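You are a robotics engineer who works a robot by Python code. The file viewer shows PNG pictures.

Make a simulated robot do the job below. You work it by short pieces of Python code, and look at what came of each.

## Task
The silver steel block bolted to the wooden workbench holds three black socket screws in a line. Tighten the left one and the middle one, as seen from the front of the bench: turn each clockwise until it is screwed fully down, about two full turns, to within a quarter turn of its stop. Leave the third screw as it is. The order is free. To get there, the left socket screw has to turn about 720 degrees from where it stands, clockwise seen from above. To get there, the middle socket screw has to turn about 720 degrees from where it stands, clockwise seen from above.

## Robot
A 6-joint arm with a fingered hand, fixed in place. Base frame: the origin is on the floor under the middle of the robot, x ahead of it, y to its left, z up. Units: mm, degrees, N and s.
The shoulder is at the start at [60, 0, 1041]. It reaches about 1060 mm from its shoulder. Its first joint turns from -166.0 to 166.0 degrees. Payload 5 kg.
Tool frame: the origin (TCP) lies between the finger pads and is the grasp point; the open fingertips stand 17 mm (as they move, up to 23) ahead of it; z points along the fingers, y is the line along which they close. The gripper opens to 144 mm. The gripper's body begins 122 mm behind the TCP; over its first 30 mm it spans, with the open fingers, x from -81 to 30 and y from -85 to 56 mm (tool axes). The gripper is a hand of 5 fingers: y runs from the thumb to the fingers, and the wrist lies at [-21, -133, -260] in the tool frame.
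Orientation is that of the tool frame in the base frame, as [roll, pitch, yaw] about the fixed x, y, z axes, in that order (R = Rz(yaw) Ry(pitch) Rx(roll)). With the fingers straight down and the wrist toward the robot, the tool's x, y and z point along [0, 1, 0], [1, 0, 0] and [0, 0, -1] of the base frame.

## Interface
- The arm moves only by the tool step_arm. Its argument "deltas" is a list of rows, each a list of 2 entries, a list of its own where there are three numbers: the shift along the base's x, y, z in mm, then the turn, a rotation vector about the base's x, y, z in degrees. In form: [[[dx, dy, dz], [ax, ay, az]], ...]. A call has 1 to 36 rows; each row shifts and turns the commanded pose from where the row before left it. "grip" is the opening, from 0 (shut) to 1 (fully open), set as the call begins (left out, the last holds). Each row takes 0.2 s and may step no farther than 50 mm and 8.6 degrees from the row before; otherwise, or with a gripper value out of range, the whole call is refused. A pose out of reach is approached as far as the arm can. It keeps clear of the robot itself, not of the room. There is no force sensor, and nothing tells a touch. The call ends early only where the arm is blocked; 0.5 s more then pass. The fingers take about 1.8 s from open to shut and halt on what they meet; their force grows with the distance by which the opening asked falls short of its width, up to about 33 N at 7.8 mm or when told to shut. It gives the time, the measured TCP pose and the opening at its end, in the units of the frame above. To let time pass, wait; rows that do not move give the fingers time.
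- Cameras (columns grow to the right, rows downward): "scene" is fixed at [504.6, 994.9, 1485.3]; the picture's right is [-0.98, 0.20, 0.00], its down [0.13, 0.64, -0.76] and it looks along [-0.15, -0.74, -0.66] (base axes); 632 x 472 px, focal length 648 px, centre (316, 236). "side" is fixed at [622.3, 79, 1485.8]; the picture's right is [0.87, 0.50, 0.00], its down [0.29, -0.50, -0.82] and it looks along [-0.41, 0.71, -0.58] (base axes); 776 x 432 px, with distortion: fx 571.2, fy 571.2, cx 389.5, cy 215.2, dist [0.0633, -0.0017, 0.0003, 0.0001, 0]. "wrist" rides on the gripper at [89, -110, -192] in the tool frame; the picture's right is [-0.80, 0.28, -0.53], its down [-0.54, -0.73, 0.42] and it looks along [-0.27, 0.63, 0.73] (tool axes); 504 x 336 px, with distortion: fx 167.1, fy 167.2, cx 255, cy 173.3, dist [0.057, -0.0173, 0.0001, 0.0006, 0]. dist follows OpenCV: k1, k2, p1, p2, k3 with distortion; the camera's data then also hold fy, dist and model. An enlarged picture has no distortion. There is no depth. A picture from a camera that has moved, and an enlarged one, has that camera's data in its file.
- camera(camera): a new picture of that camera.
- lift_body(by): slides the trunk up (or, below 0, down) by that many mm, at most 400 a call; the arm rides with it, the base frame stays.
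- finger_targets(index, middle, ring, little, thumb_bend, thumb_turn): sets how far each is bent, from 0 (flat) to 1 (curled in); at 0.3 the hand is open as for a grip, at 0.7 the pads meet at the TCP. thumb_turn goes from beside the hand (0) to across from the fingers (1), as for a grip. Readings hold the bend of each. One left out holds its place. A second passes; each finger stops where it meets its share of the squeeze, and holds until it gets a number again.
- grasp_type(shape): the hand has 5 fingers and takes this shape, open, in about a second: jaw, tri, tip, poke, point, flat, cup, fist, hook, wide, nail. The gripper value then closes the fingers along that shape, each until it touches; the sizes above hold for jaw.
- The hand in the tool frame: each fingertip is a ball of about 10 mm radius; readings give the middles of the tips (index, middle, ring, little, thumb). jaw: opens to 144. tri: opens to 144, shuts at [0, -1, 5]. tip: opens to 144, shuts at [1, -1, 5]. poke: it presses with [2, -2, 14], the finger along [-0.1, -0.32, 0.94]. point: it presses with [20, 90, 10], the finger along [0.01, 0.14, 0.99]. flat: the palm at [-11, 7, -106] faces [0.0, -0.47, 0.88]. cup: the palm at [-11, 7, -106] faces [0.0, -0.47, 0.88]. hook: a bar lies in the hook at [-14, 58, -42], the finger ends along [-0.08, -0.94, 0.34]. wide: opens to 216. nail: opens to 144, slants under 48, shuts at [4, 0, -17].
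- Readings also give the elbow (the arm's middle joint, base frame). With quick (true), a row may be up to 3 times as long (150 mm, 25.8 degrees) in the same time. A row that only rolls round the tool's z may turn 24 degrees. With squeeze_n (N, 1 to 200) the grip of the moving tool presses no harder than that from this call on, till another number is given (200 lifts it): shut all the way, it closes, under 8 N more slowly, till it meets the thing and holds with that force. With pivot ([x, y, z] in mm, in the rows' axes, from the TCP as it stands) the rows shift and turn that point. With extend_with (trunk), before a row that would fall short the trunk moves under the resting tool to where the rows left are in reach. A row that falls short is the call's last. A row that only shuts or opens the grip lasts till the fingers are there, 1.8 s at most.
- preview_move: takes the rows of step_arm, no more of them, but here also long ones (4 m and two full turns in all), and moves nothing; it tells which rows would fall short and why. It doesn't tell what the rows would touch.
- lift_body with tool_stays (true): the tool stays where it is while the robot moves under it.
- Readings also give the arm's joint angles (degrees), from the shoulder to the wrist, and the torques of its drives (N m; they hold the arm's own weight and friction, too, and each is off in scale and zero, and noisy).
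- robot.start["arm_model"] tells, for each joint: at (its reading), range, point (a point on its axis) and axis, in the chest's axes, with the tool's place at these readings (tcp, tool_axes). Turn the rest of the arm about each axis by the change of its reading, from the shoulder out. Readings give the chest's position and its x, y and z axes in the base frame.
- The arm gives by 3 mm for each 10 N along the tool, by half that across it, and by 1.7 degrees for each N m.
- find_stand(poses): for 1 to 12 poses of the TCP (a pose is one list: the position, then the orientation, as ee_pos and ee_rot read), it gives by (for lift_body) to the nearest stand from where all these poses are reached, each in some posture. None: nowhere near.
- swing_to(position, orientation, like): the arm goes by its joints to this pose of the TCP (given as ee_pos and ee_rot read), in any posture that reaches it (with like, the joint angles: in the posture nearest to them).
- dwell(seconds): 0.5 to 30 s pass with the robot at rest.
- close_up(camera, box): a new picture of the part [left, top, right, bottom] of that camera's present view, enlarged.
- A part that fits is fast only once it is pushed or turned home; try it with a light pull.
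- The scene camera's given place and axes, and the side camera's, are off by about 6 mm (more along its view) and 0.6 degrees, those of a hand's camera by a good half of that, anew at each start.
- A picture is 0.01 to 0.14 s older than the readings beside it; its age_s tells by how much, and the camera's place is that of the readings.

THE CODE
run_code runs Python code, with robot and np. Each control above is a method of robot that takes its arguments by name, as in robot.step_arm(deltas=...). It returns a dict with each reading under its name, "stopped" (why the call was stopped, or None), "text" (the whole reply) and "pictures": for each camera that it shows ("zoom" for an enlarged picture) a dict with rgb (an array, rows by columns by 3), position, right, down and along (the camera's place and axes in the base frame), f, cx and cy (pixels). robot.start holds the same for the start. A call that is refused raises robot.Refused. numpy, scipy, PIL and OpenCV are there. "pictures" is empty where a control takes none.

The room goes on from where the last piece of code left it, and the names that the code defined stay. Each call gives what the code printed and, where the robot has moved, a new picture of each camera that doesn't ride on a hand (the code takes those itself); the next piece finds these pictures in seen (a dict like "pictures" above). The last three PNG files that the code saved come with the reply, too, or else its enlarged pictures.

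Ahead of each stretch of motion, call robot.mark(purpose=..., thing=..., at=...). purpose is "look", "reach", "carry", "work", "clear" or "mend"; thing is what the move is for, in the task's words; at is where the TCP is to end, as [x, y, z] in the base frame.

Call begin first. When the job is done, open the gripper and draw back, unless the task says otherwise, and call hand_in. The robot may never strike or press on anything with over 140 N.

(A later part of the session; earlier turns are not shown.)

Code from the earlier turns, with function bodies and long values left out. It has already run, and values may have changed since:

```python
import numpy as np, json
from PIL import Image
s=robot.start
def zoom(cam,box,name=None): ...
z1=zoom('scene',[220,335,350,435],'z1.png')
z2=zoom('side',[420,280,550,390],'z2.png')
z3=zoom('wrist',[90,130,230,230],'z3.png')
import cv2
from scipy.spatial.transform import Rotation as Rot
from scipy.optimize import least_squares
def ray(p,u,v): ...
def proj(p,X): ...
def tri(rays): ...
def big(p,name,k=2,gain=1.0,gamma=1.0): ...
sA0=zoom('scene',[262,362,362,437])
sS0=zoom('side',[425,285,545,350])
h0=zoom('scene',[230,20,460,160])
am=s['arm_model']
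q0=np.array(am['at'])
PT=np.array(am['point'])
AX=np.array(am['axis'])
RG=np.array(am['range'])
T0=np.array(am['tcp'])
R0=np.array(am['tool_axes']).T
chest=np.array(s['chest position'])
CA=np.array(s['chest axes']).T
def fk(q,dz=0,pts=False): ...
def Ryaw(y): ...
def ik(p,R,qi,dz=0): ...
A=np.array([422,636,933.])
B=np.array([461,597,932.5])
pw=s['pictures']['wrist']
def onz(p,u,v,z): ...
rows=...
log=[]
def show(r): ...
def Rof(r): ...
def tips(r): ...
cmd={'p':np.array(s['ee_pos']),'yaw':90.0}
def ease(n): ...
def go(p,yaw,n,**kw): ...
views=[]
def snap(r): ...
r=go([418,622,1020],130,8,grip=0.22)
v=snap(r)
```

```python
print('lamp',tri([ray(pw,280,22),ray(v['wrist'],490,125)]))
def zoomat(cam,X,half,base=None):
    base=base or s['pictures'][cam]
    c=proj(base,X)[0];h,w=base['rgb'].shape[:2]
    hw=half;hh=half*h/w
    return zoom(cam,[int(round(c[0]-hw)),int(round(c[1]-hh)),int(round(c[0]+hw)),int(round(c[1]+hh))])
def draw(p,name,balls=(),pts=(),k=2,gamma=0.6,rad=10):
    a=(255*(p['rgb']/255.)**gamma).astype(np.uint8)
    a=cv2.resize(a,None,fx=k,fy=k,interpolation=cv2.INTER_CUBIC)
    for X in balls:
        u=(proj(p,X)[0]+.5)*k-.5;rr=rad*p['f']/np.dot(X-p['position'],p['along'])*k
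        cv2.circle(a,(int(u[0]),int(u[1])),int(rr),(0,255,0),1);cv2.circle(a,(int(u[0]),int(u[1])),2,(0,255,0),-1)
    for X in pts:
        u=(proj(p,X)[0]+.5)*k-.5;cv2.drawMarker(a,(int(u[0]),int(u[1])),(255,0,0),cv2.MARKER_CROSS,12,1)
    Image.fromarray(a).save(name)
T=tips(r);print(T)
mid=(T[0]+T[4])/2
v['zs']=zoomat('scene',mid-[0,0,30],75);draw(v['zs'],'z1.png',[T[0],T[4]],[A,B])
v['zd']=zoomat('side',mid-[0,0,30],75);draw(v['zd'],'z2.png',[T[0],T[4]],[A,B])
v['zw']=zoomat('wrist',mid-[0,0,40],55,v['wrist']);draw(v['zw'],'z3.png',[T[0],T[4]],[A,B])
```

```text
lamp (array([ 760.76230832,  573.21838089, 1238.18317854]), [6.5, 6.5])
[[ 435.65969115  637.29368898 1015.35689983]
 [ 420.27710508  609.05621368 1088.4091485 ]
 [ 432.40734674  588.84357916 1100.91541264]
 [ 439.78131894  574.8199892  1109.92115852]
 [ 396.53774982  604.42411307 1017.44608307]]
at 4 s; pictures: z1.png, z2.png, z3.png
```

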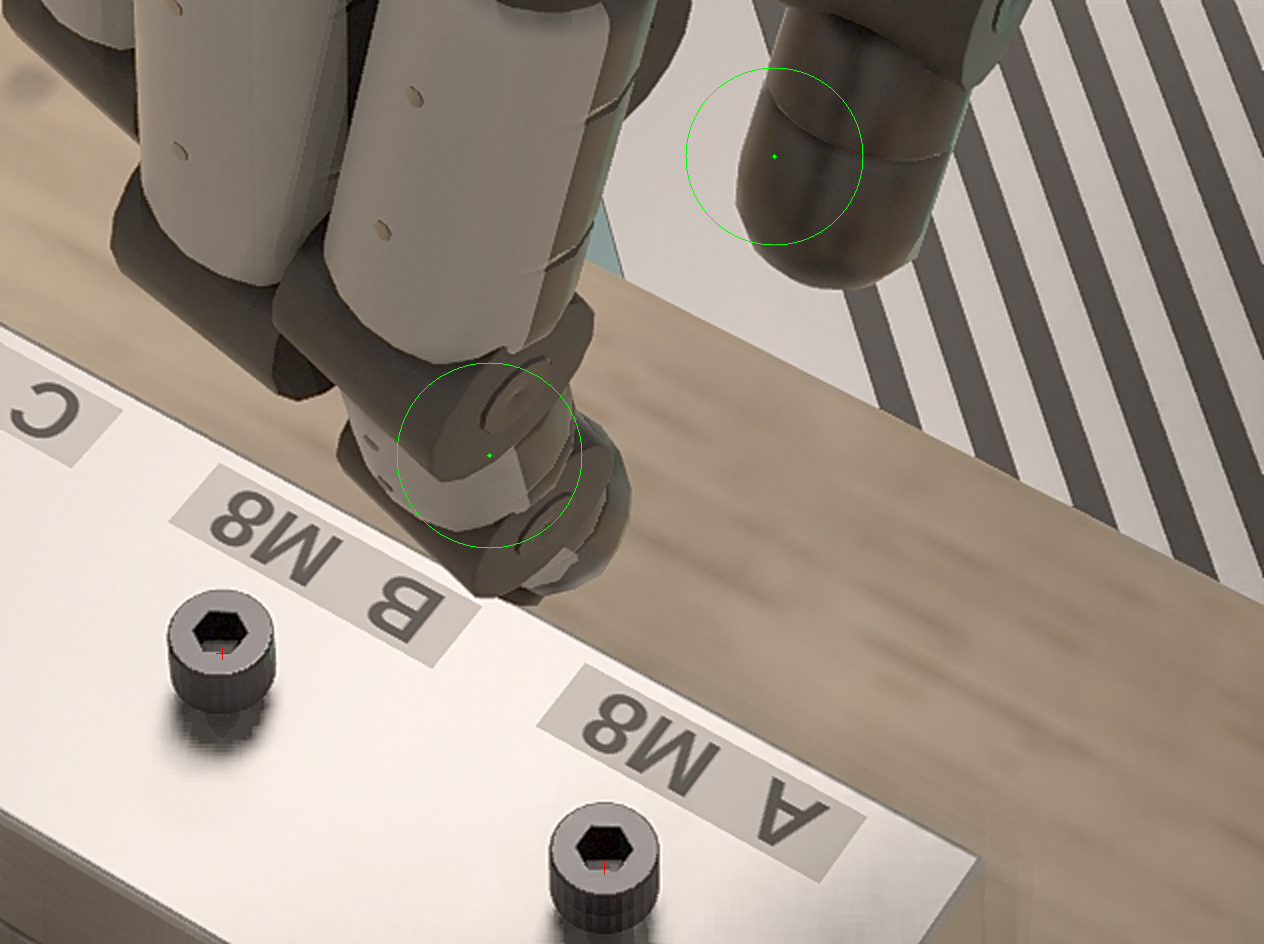

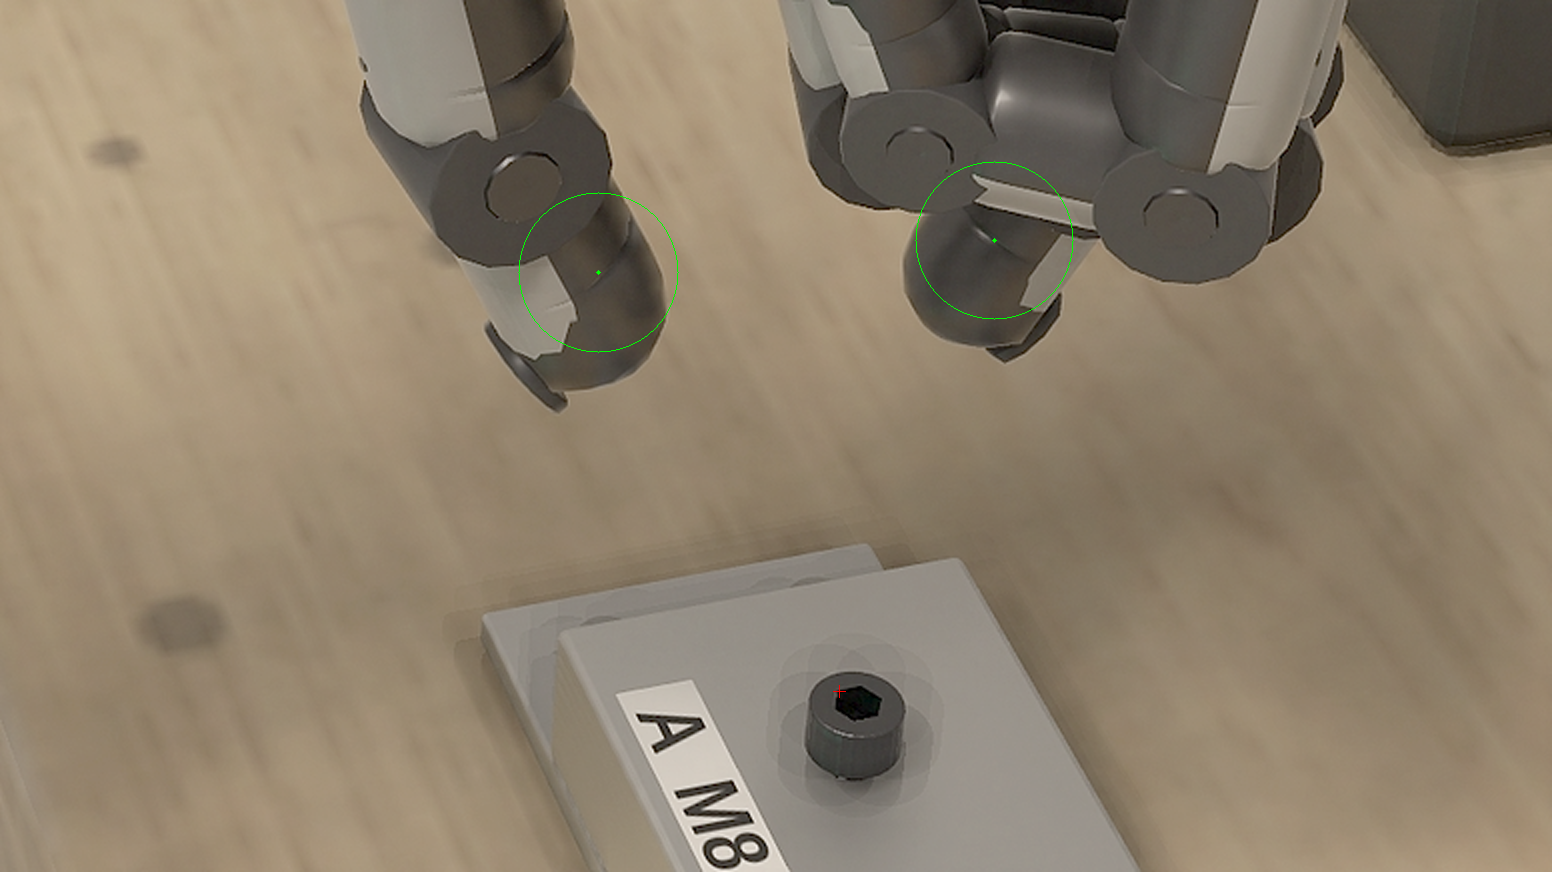

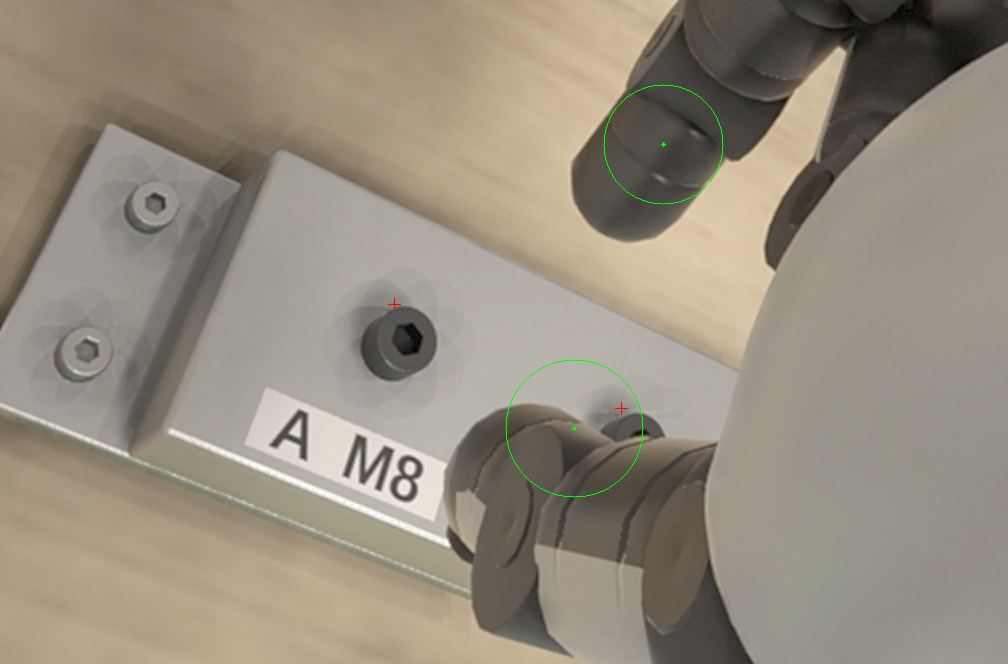

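```python
def h2(u,v,k=2): return ((u+.5)/k-.5,(v+.5)/k-.5)
ob=dict(thumb=[(832,195),(581,306),(522,480)],index=[(543,505),(979,271),(628,185)],A=[(604,847),(858,703),(407,339)])
for k,o in ob.items():
    rs=[ray(p,*h2(*uv)) for p,uv in zip((v['zs'],v['zd'],v['zw']),o)]
    X,e=tri(rs);print(k,X.round(1),e,tri(rs[:2])[0].round(1), (X-{'thumb':T[4],'index':T[0],'A':A}[k]).round(1))
T_0=tips(s)
draw(h0,'z1.png',[T_0[0],T_0[4]])
pw0=dict(pw)
draw(pw0,'z2.png',[T_0[0],T_0[4]],[A,B],k=3)
draw(s['pictures']['side'],'z3.png',list(T_0),[A,B],k=2)
```

```text
thumb [ 391.2  603.7 1009.5] [1.8, 3.4, 2.9] [ 391.9  606.  1010.2] [-5.3 -0.7 -7.9]
index [ 431.8  637.1 1007.5] [2.3, 2.7, 2.9] [ 431.8  639.7 1007.9] [-3.9 -0.2 -7.9]
A [422.9 632.  933. ] [1.9, 3.5, 3.3] [423.5 634.4 933.9] [ 0.9 -4.  -0. ]
at 4 s; pictures: z1.png, z2.png, z3.png
```

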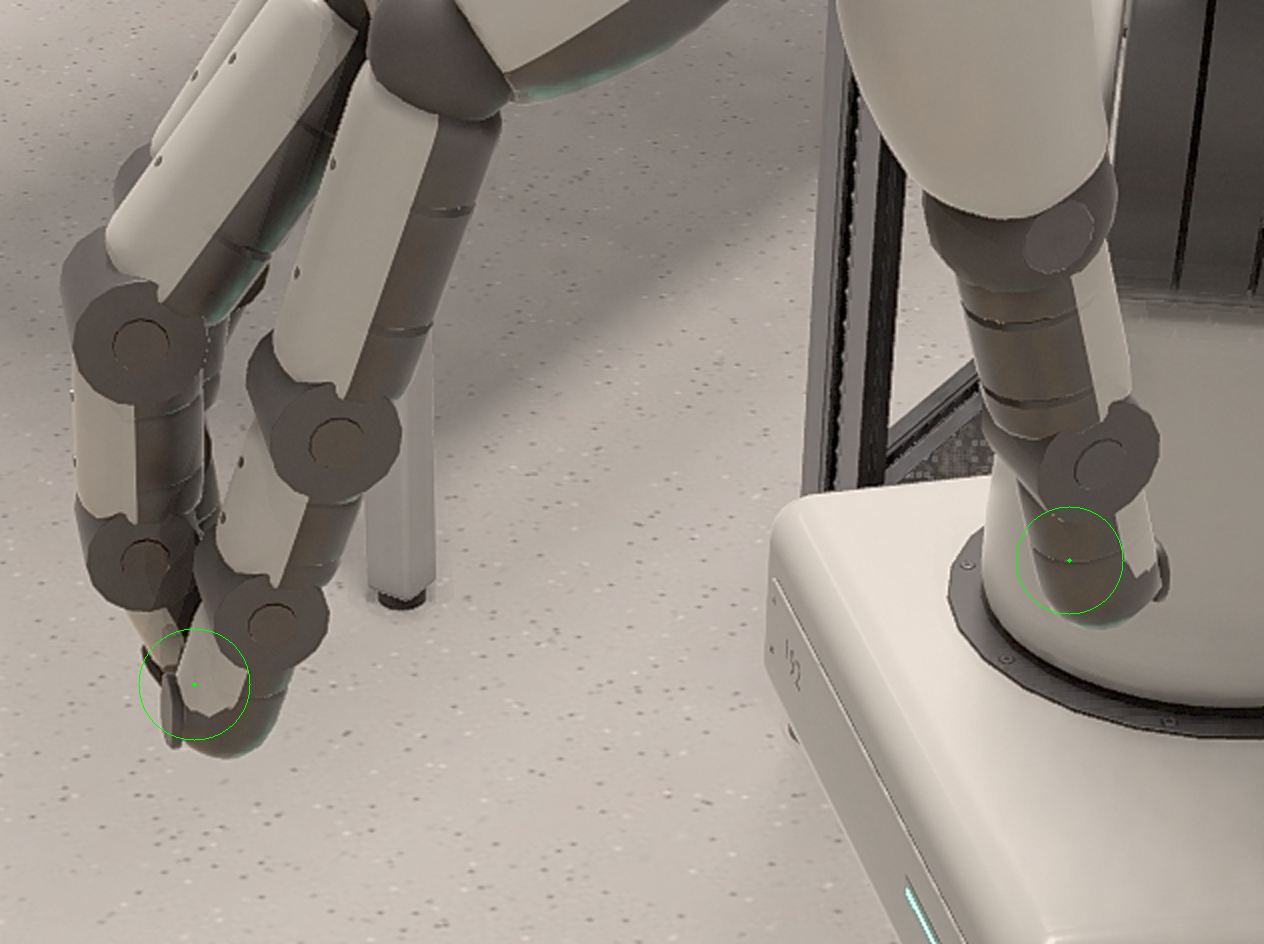

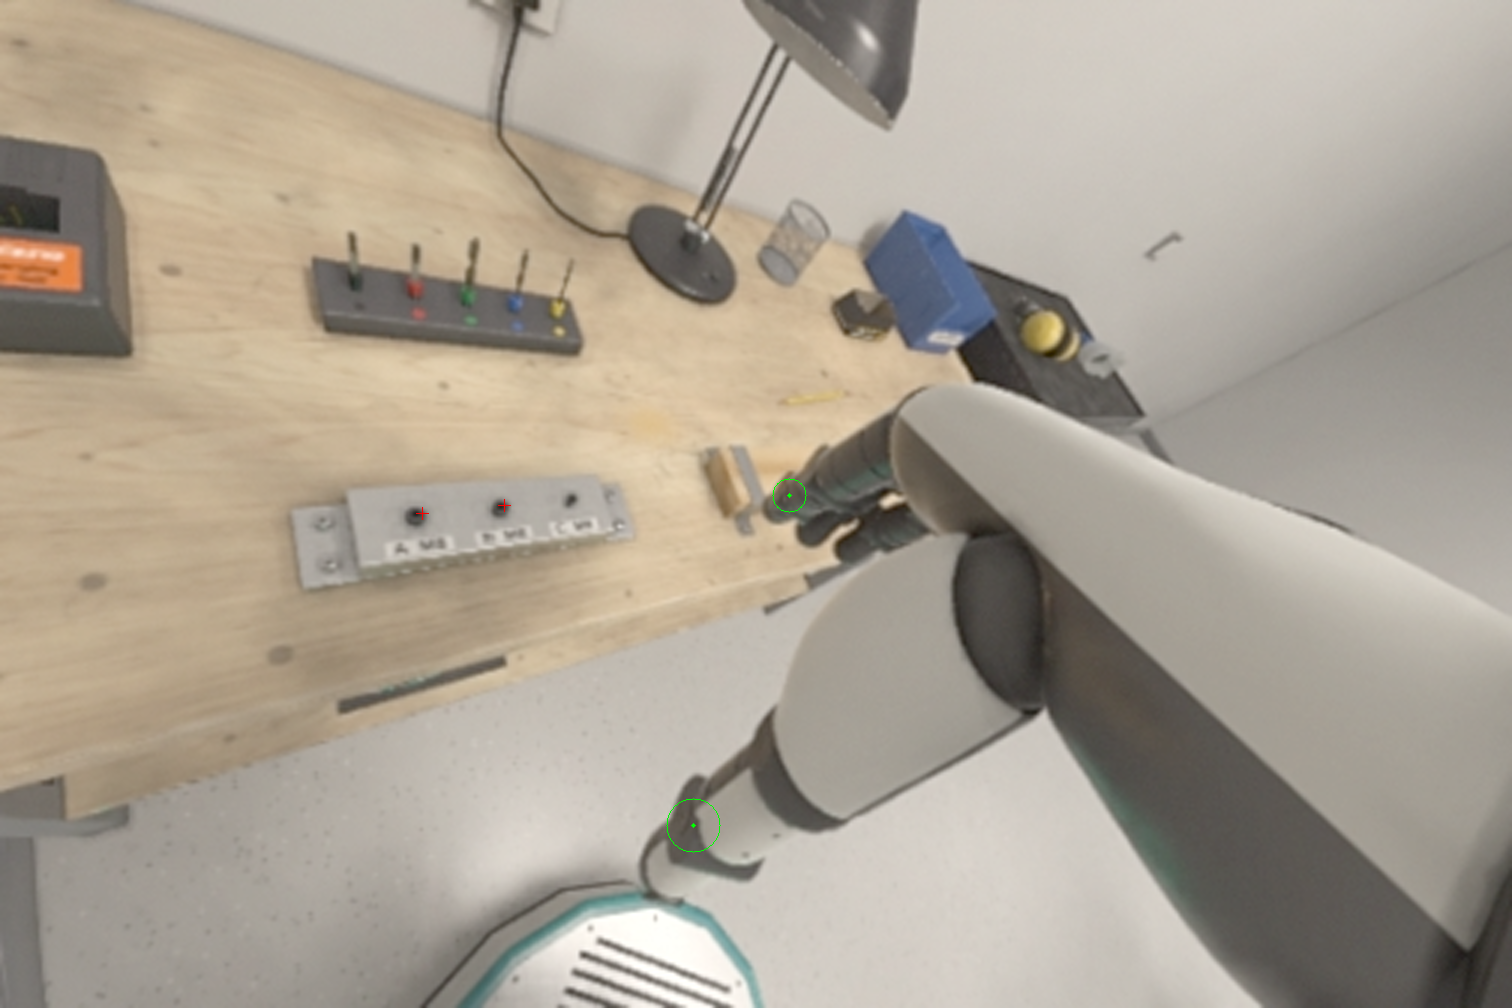

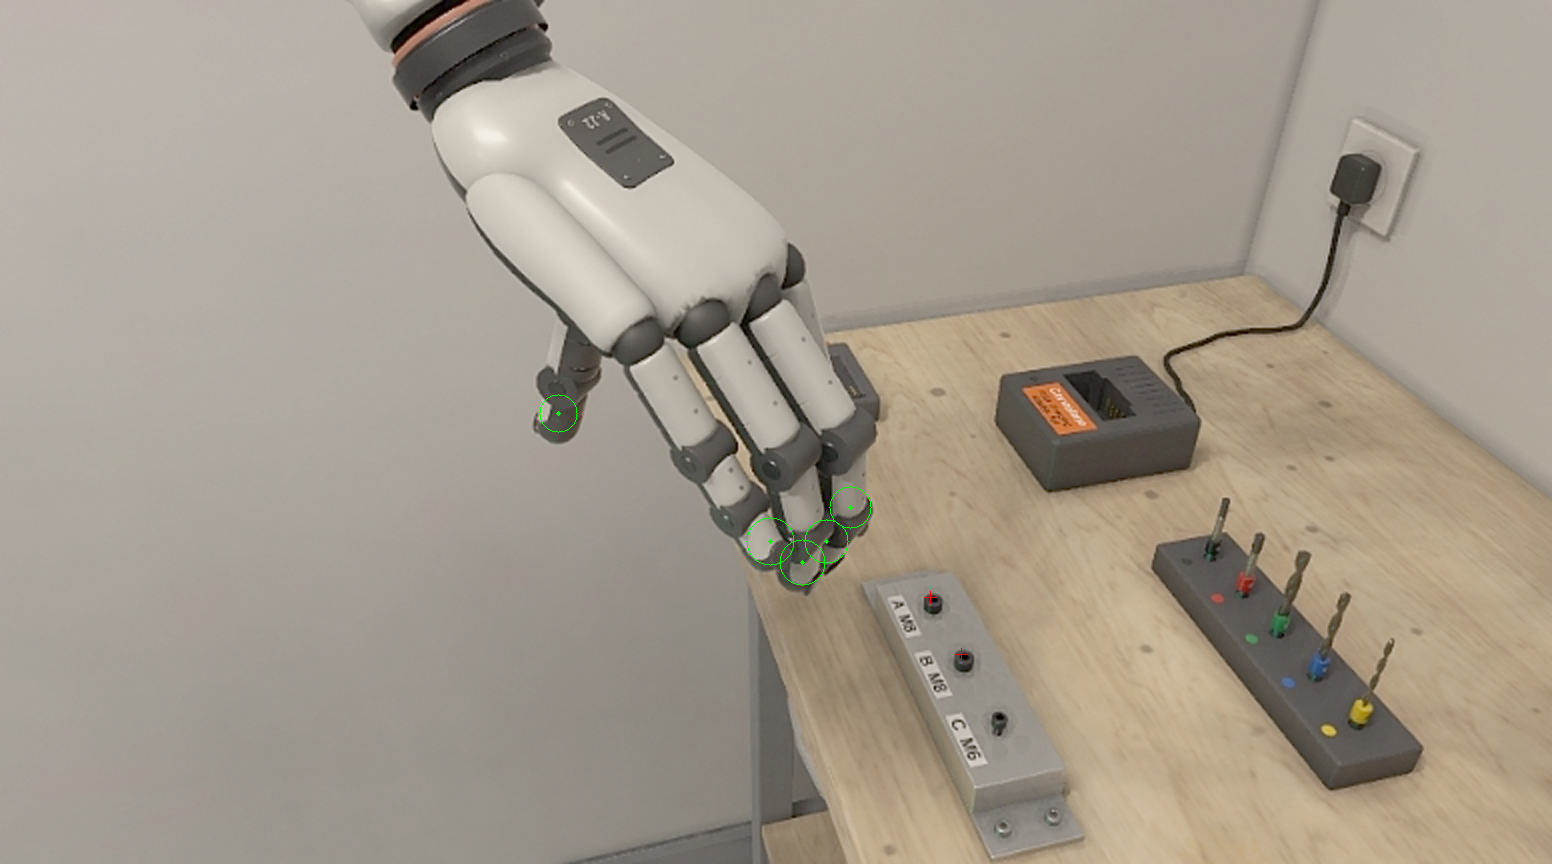

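```python
OB=[] # (cam, pic, reading, target(str or xyz), (u,v), sigma mm)
def add(cam,p,rd,tg,uv,k=2,sg=0.3): OB.append((cam,p,rd,tg,h2(*uv,k),sg))
add('scene',sA0,s,'A',(804,624));add('scene',sA0,s,'B',(231,302));add('scene',z1,s,'C',(92,117),1)
add('side',sS0,s,'A',(543,209));add('side',sS0,s,'B',(740,577));add('side',z2,s,'C',(446.5,311),1)
for k,uv in dict(A=(179,137),B=(269,129),C=(346,119),b1=(81,145),b2=(89,189)).items(): add('wrist',z3,s,k,uv,1,1.0)
for k,uv in dict(A=(407,339),b1=(155,204),b2=(86,349)).items(): add('wrist',v['zw'],r,k,uv,2,0.7)
add('scene',h0,s,0,(226,706),2,1);add('scene',h0,s,4,(1097,570),2,1)
add('wrist',pw,s,0,(781,507),3,1.5);add('wrist',pw,s,4,(668,866),3,1.5)
add('side',s['pictures']['side'],s,4,(557,422),2,1.5)
for i,nm in((4,'thumb'),(0,'index')):
    for c,p,uv in zip(('scene','side','wrist'),(v['zs'],v['zd'],v['zw']),ob[nm]): add(c,p,r,i,uv,2,0.8)
LM=['A','B','C','b1','b2']
L0=np.array([A,B,[500,557,936],[370,710,900],[350,690,900]],float)
CI={'scene':0,'side':1,'wrist':2}
def corr(cam,p,x):
    d=x[6*CI[cam]:6*CI[cam]+6];M=np.array([p['right'],p['down'],p['along']]).T
    M2=M@Rot.from_rotvec(np.radians(d[3:])).as_matrix()
    q=dict(p);q['position']=p['position']+M@d[:3];q['right'],q['down'],q['along']=M2.T
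    return q
def BA(tipsig=3.0,verbose=True):
    def f(x,det=False):
        L=x[18:33].reshape(5,3);res=[]
        for cam,p,rd,tg,uv,sg in OB:
            X=L[LM.index(tg)] if isinstance(tg,str) else tips(rd)[tg]+Rof(rd)[:,2]*x[33]
            q=corr(cam,p,x);e=(proj(q,X)[0]-uv)*np.dot(X-q['position'],q['along'])/q['f']
            if det: print(cam,rd['t'],tg,e.round(1))
            res+=list(e/sg)
        pri=np.r_[[3.5,3.5,5,.35,.35,.35]*2,[2,2,3,.2,.2,.2]]
        res+=list(x[:18]/pri)+[x[33]/tipsig,(L[0,2]-L[1,2])/0.1]
        return np.array(res)
    o=least_squares(f,np.r_[np.zeros(18),L0.ravel(),0])
    cov=np.linalg.inv(o.jac.T@o.jac);sd=np.sqrt(np.diag(cov))
    if verbose: f(o.x,True)
    print('cost',round(2*o.cost,1),'cams',o.x[:18].reshape(3,6).round(2));print(o.x[18:27].reshape(3,3).round(1),sd[18:21].round(1),'tipoff',o.x[33].round(1),sd[33].round(1))
    return o.x
xb=BA(5);xb0=BA(0.01,False)
```

```text
scene 0.0 A [-0.1  0.1]
scene 0.0 B [ 0.1 -0. ]
scene 0.0 C [ 0.1 -0. ]
side 0.0 A [-0.1 -0. ]
side 0.0 B [0. 0.]
side 0.0 C [0. 0.]
wrist 0.0 A [0.3 0.1]
wrist 0.0 B [ 0.1 -0.5]
wrist 0.0 C [-0.1 -0.2]
wrist 0.0 b1 [ 0.1 -0.5]
wrist 0.0 b2 [ 0.  -0.2]
wrist 3.6 A [0.  0.2]
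wrist 3.6 b1 [-0.2  0.2]
wrist 3.6 b2 [-0.1  0. ]
scene 0.0 0 [-0.9 -0.2]
scene 0.0 4 [0.6 0.9]
wrist 0.0 0 [-1.5 -0.5]
wrist 0.0 4 [ 1.7 -3.8]
side 0.0 4 [-0.1 -0.3]
scene 3.6 4 [-0.5 -0. ]
side 3.6 4 [ 0.2 -0.1]
wrist 3.6 4 [1.  0.7]
scene 3.6 0 [ 0.1 -0.7]
side 3.6 0 [-0.3  0.2]
wrist 3.6 0 [-0.4  0.3]
cost 37.3 cams [[-3.28 -0.95  5.8   0.03 -0.19  0.26]
 [ 1.   -0.66 -1.77  0.06  0.04 -0.03]
 [ 3.83 -3.36  8.77  0.25  0.16  0.09]]
[[427.8 632.4 938.2]
 [466.4 593.5 938.2]
 [504.9 554.6 941.9]] [0.5 0.5 2.3] tipoff 3.4 2.0
cost 40.1 cams [[-3.29 -2.02  4.18  0.17 -0.19  0.26]
 [ 0.91 -2.02 -2.93  0.17  0.06 -0.01]
 [ 5.46 -4.35  6.88  0.31  0.17  0.09]]
[[427.7 632.3 941.8]
 [466.3 593.4 941.8]
 [504.8 554.5 945.4]] [0.5 0.5 0.7] tipoff 0.0 0.0
at 4 s; pictures: none, as the robot has not moved
```

```python
robot.mark(purpose='reach',thing='left socket screw',at=[428,632,947])
r=go([428.5,632.5,970],228,16)
v=snap(r);T=tips(r);print(T[[0,4]])
A=xb0[18:21].copy();B=xb0[21:24].copy()
mid=(T[0]+T[4])/2
v['zs']=zoomat('scene',mid-[0,0,10],52);draw(corr('scene',v['zs'],xb0),'z1.png',[T[0],T[4]],[A,B])
v['zd']=zoomat('side',mid-[0,0,10],64);draw(corr('side',v['zd'],xb0),'z2.png',[T[0],T[4]],[A,B])
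v['zw']=zoomat('wrist',mid-[0,0,20],55,v['wrist']);draw(corr('wrist',v['zw'],xb0),'z3.png',[T[0],T[4]],[A,B])
```

```text
{'t': 7.9, 'stopped': None, 'ee_pos': [428.7, 632.5, 968.2], 'ee_rot': [-179.7, -0.2, -132.1], 'grip_width': 32.1, 'bend': [0.61, 0.93, 0.95, 0.96, 0.61, 1.0], 'fingertips': [[-0.1, 24.7, 6.2], [-12.0, -5.3, -66.8], [-35.3, -8.9, -79.3], [-50.8, -12.2, -88.3], [-0.4, -26.4, 4.2]], 'joint angles': [-49.3, 59.4, 0.0, 29.8, 1.6, 109.3, -123.6], 'joint torques': [2.43, -39.56, -2.5, -15.29, 2.29, 0.62, 0.21], 'chest position': [0.6, 2.3, 1041.2]}
[[410.44976509 649.09535098 961.87044618]
 [448.56287421 615.07250527 964.1369155 ]]
at 8 s; pictures: scene, side, z1.png, z2.png, z3.png
```

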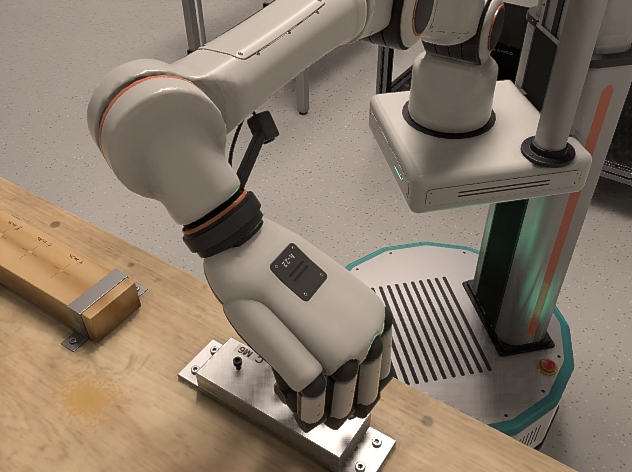

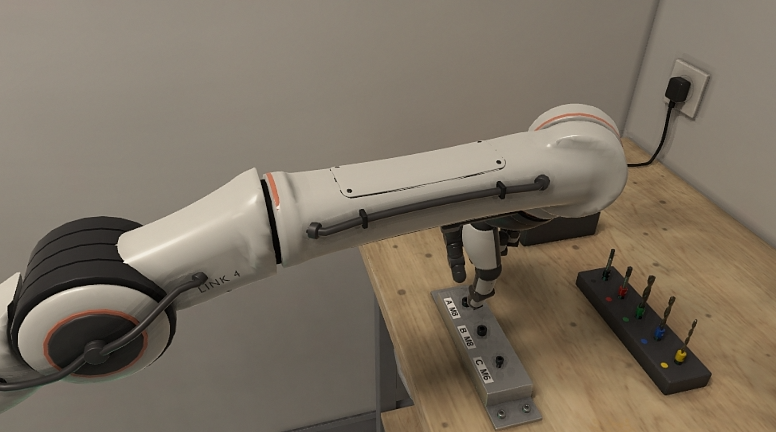

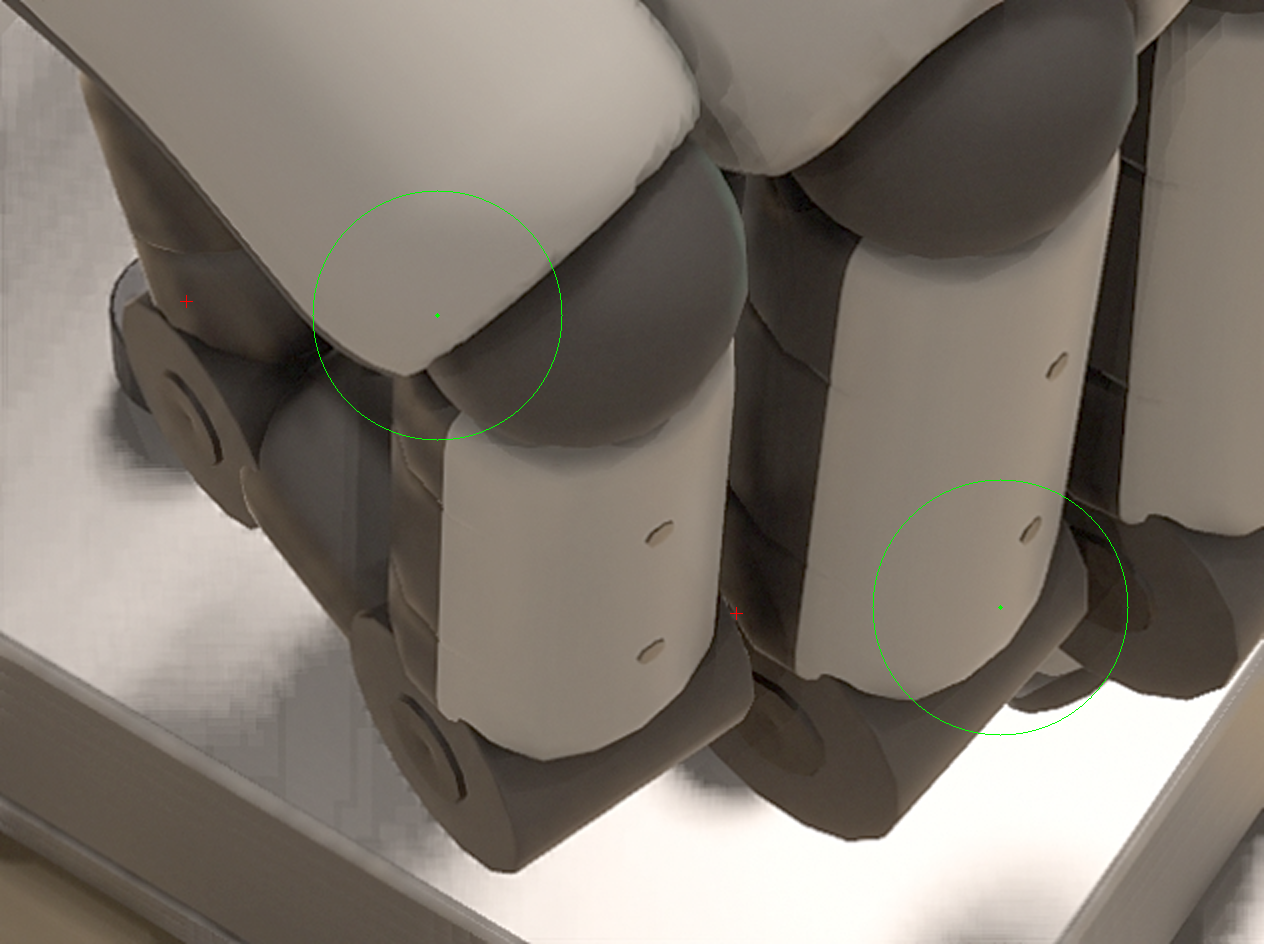

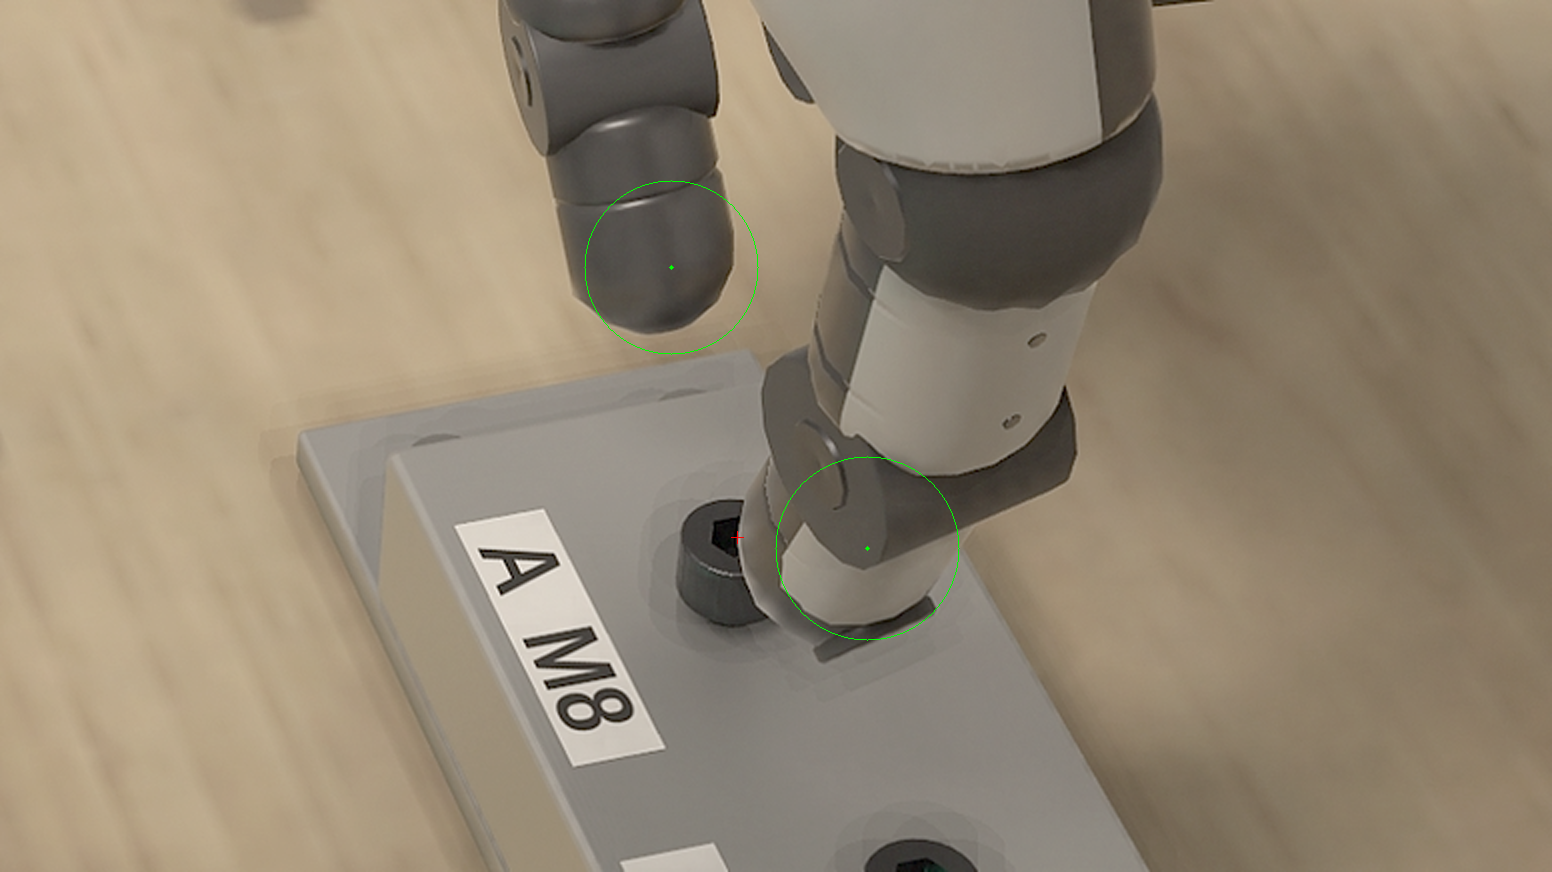

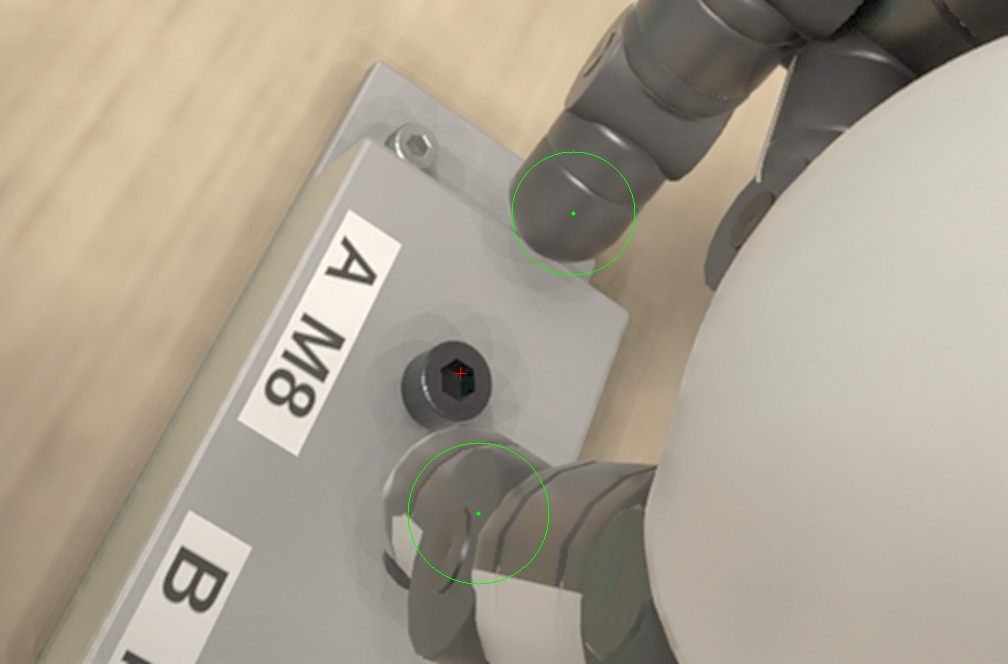

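```python
for rd,p in((s,pw),(views[0]['r'],views[0]['wrist']),(r,v['wrist'])):
    R=Rof(rd);print((R.T@(p['position']-rd['ee_pos'])).round(1),(R.T@p['along']).round(4))
def dirs(p,uv):
    return ((h2(*uv)[0]-p['cx'])/p['f'],(h2(*uv)[1]-p['cy'])/p['f'])
print(dirs(views[0]['zw'],(628,185)),dirs(v['zw'],(567,203)),dirs(views[0]['zw'],(522,480)),dirs(v['zw'],(461,503)))
add('wrist',v['zw'],r,'A',(458,380),2,0.5);add('wrist',v['zw'],r,'b2',(418,145),2,0.7)
add('wrist',v['zw'],r,0,(567,203),2,0.8);add('wrist',v['zw'],r,4,(461,503),2,0.8)
add('side',v['zd'],r,0,(651,251),2,0.8);add('side',v['zd'],r,4,(839,546),2,0.8)
xb=BA(5);xb0=BA(0.01,False)
big(v['wrist'],'w.png',2)
```

```text
[  87.8 -111.  -191.5] [-0.2679  0.6259  0.7325]
[  87.7 -109.6 -191.5] [-0.2662  0.6268  0.7322]
[  90.4 -110.8 -192.7] [-0.2669  0.6283  0.7307]
(-0.012714097496706163, 0.16119894598155468) (-0.012161810613943839, 0.1595343392299688) (-0.08254281949934121, 0.3555335968379447) (-0.08110041623309057, 0.3546436004162331)
scene 0.0 A [-0.2  0.1]
scene 0.0 B [0. 0.]
scene 0.0 C [ 0. -0.]
side 0.0 A [-0.2 -0.1]
side 0.0 B [-0.  0.]
side 0.0 C [0. 0.]
wrist 0.0 A [ 0.5 -0.1]
wrist 0.0 B [ 0.2 -0.7]
wrist 0.0 C [-0.1 -0.4]
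wrist 0.0 b1 [ 0.1 -0.4]
wrist 0.0 b2 [-0.2 -0.2]
wrist 3.6 A [ 0.1 -0.3]
wrist 3.6 b1 [-0.1  0.1]
wrist 3.6 b2 [0.1 0. ]
scene 0.0 0 [-0.6  0.1]
scene 0.0 4 [0.6 0.7]
wrist 0.0 0 [-2.3 -0.7]
wrist 0.0 4 [ 1.2 -4.3]
side 0.0 4 [-0.2 -0.4]
scene 3.6 4 [ 0.1 -0.3]
side 3.6 4 [-0.6 -0.5]
wrist 3.6 4 [0.4 0.3]
scene 3.6 0 [ 0.7 -0.9]
side 3.6 0 [-1.2 -0.2]
wrist 3.6 0 [-1. -0.]
wrist 7.9 A [-0.1 -0.2]
wrist 7.9 b2 [-0.2 -0. ]
wrist 7.9 0 [0.2 1.5]
wrist 7.9 4 [1.7 1.2]
side 7.9 0 [1.3 1.2]
side 7.9 4 [ 2.  -0.3]
cost 68.2 cams [[-2.42 -1.39  4.89 -0.06 -0.31  0.4 ]
 [ 0.   -1.26 -2.6  -0.06  0.17 -0.07]
 [ 4.18 -2.4   8.91  0.35  0.15  0.18]]
[[428.8 632.5 937. ]
 [467.4 593.5 937. ]
 [506.  554.5 940.9]] [0.3 0.4 2.2] tipoff 4.2 2.0
cost 72.6 cams [[-2.39 -2.75  2.82  0.1  -0.31  0.41]
 [-0.14 -2.99 -4.07  0.06  0.19 -0.04]
 [ 6.27 -3.71  6.47  0.41  0.16  0.18]]
[[428.8 632.4 941.4]
 [467.3 593.3 941.4]
 [505.9 554.3 945.2]] [0.3 0.4 0.6] tipoff 0.0 0.0
at 8 s; pictures: w.png
```

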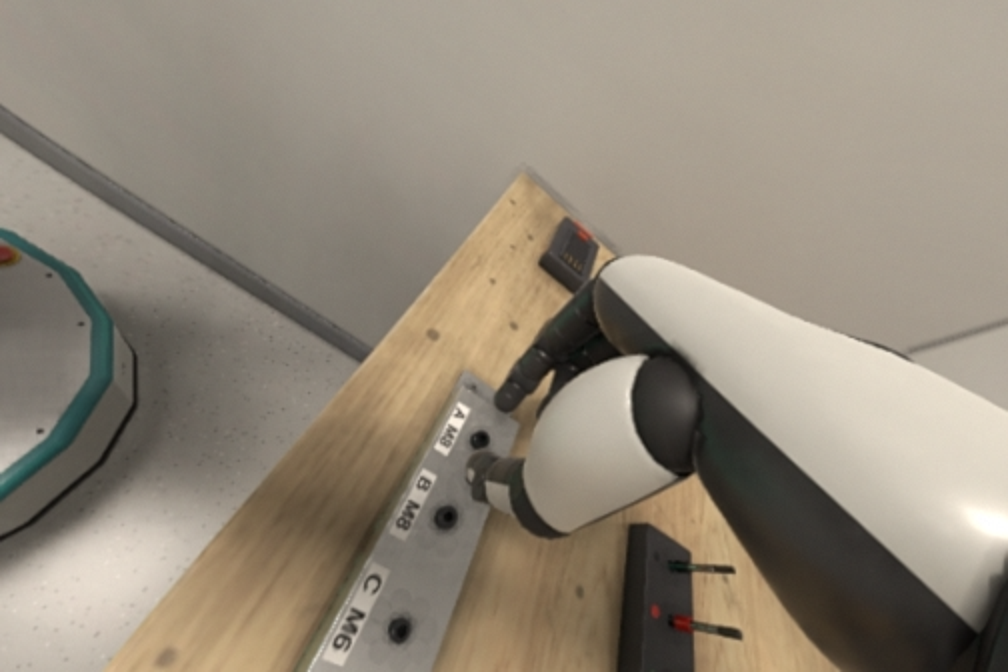

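```python
pairs=[(s,pw),(views[0]['r'],views[0]['wrist']),(r,v['wrist'])]
def Mof(p): return np.array([p['right'],p['down'],p['along']]).T
Rm=Rot.from_matrix([Rof(rd).T@Mof(p) for rd,p in pairs]).mean().as_matrix();print(Rm.T.round(3))
tm=np.array([88.8,-110.3,-191.9])
def toolpose(p):
    R=Mof(p)@Rm.T;return p['position']-R@tm,R
for rd,p in pairs:
    P,R=toolpose(p);rd['P']=P;rd['R']=R
    f_,fR=fk(np.array(rd['joint angles']))
    print(P.round(1),Rot.from_matrix(R).as_euler('xyz',degrees=True).round(2),rd['ee_pos'],rd['ee_rot'],f_.round(1))
def tips(rd): return rd.get('P',np.array(rd['ee_pos']))+np.array(rd['fingertips'])@rd.get('R',Rof(rd)).T
xb=BA(5);xb0=BA(0.01,False)
```

```text
[[-0.796  0.284 -0.534]
 [-0.543 -0.725  0.423]
 [-0.267  0.627  0.732]]
[ 362.2  442.6 1154.9] [-1.799e+02  9.000e-02  8.993e+01] [363.2, 443.9, 1155.4] [180.0, 0.0, 89.9] [ 362.4  443.3 1156.2]
[ 417.6  621.4 1021.1] [-1.7989e+02 -8.0000e-02  1.2968e+02] [416.6, 621.6, 1021.6] [-179.9, 0.0, 129.7] [ 416.   621.3 1022.3]
[427.7 631.2 969.2] [-179.81   -0.21 -132.11] [428.7, 632.5, 968.2] [-179.7, -0.2, -132.1] [426.1 630.6 971.8]
scene 0.0 A [-0.1  0.1]
scene 0.0 B [0.1 0. ]
scene 0.0 C [0. 0.]
side 0.0 A [-0.1 -0.1]
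side 0.0 B [-0.  0.]
side 0.0 C [-0.  0.]
wrist 0.0 A [ 0.5 -0.1]
wrist 0.0 B [ 0.3 -0.6]
wrist 0.0 C [ 0.1 -0.3]
wrist 0.0 b1 [ 0.1 -0.5]
wrist 0.0 b2 [-0.3 -0.3]
wrist 3.6 A [ 0.1 -0.2]
wrist 3.6 b1 [-0.2  0.2]
wrist 3.6 b2 [0.1 0. ]
scene 0.0 0 [0.1 0.1]
scene 0.0 4 [0.7 0.3]
wrist 0.0 0 [-1.8  1. ]
wrist 0.0 4 [ 1.9 -2.5]
side 0.0 4 [-1.4 -0.2]
scene 3.6 4 [-0.9 -0.1]
side 3.6 4 [0.4 0. ]
wrist 3.6 4 [1.1 0.2]
scene 3.6 0 [-0.1 -0.7]
side 3.6 0 [-0.3  0.4]
wrist 3.6 0 [-0.4  0.1]
wrist 7.9 A [-0.2 -0.1]
wrist 7.9 b2 [-0.2 -0. ]
wrist 7.9 0 [-0.5  0.5]
wrist 7.9 4 [0.8 0.5]
side 7.9 0 [0.1 0.7]
side 7.9 4 [ 0.7 -0.8]
cost 43.3 cams [[-3.69 -1.05  4.2  -0.02 -0.2   0.46]
 [ 0.07 -0.25 -3.5   0.01  0.15 -0.09]
 [ 4.1  -2.67  8.85  0.31  0.17  0.17]]
[[428.8 632.4 937. ]
 [467.5 593.3 937. ]
 [506.1 554.2 940.8]] [0.3 0.4 2.2] tipoff 4.0 2.0
cost 47.4 cams [[-3.66 -2.35  2.22  0.13 -0.2   0.47]
 [-0.06 -1.91 -4.91  0.13  0.17 -0.07]
 [ 6.12 -3.93  6.5   0.37  0.18  0.17]]
[[428.8 632.3 941.2]
 [467.4 593.2 941.2]
 [506.  554.1 945. ]] [0.3 0.4 0.6] tipoff 0.0 0.0
at 8 s; pictures: none, as the robot has not moved
```

```python
A=xb0[18:21].copy();B=xb0[21:24].copy();C=xb0[24:27].copy()
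def state(r):
    w=robot.camera(camera='wrist')['pictures']['wrist']
    r['P'],r['R']=toolpose(w);r['w']=w
    T=tips(r)
    print('TCP',r['P'].round(1),Rot.from_matrix(r['R']).as_euler('xyz',degrees=True).round(1),'cmd',cmd['p'].round(1),'idx',T[0].round(1),'thumb',T[4].round(1))
    return r
def look(r,X,cams=('wrist','side','scene'),ov=True):
    T=tips(r);out={}
    for i,c in enumerate(cams):
        base=corr(c,r['w'] if c=='wrist' else s['pictures'][c],xb0)
        p=zoomat(c,X,{'wrist':42,'side':64,'scene':52}[c],base);out[c]=p
        draw(corr(c,p,xb0),f'z{i+1}.png',[T[0],T[4]] if ov else [],[X] if ov else [])
    r['z']=out;return out
cmd['p']=r['P'].copy()   # from here on cmd is in the camera-derived frame
r=go([A[0],A[1],949.0],228,4,grip=0.17);state(r);look(r,A,('wrist','side'))
```

```text
{'t': 9.2, 'stopped': None, 'ee_pos': [428.7, 632.1, 949.8], 'ee_rot': [-179.8, -0.2, -132.1], 'grip_width': 22.1, 'bend': [0.63, 0.93, 0.95, 0.96, 0.64, 1.0], 'fingertips': [[0.7, 20.7, 5.1], [-13.1, -5.2, -66.4], [-34.8, -8.8, -78.2], [-51.8, -11.3, -87.0], [-0.2, -23.0, 3.2]], 'joint angles': [-49.3, 59.6, 0.0, 32.2, 3.1, 106.4, -123.7], 'joint torques': [2.61, -39.61, -2.43, -15.81, 2.37, 0.58, 0.15], 'chest position': [0.6, 2.3, 1041.2]}
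TCP [429.4 632.7 950.3] [-1.798e+02 -1.000e-01 -1.322e+02] cmd [428.8 632.3 949. ] idx [413.6 646.1 945.1] thumb [446.6 617.4 947.2]
at 9 s; pictures: scene, side, z1.png, z2.png
```

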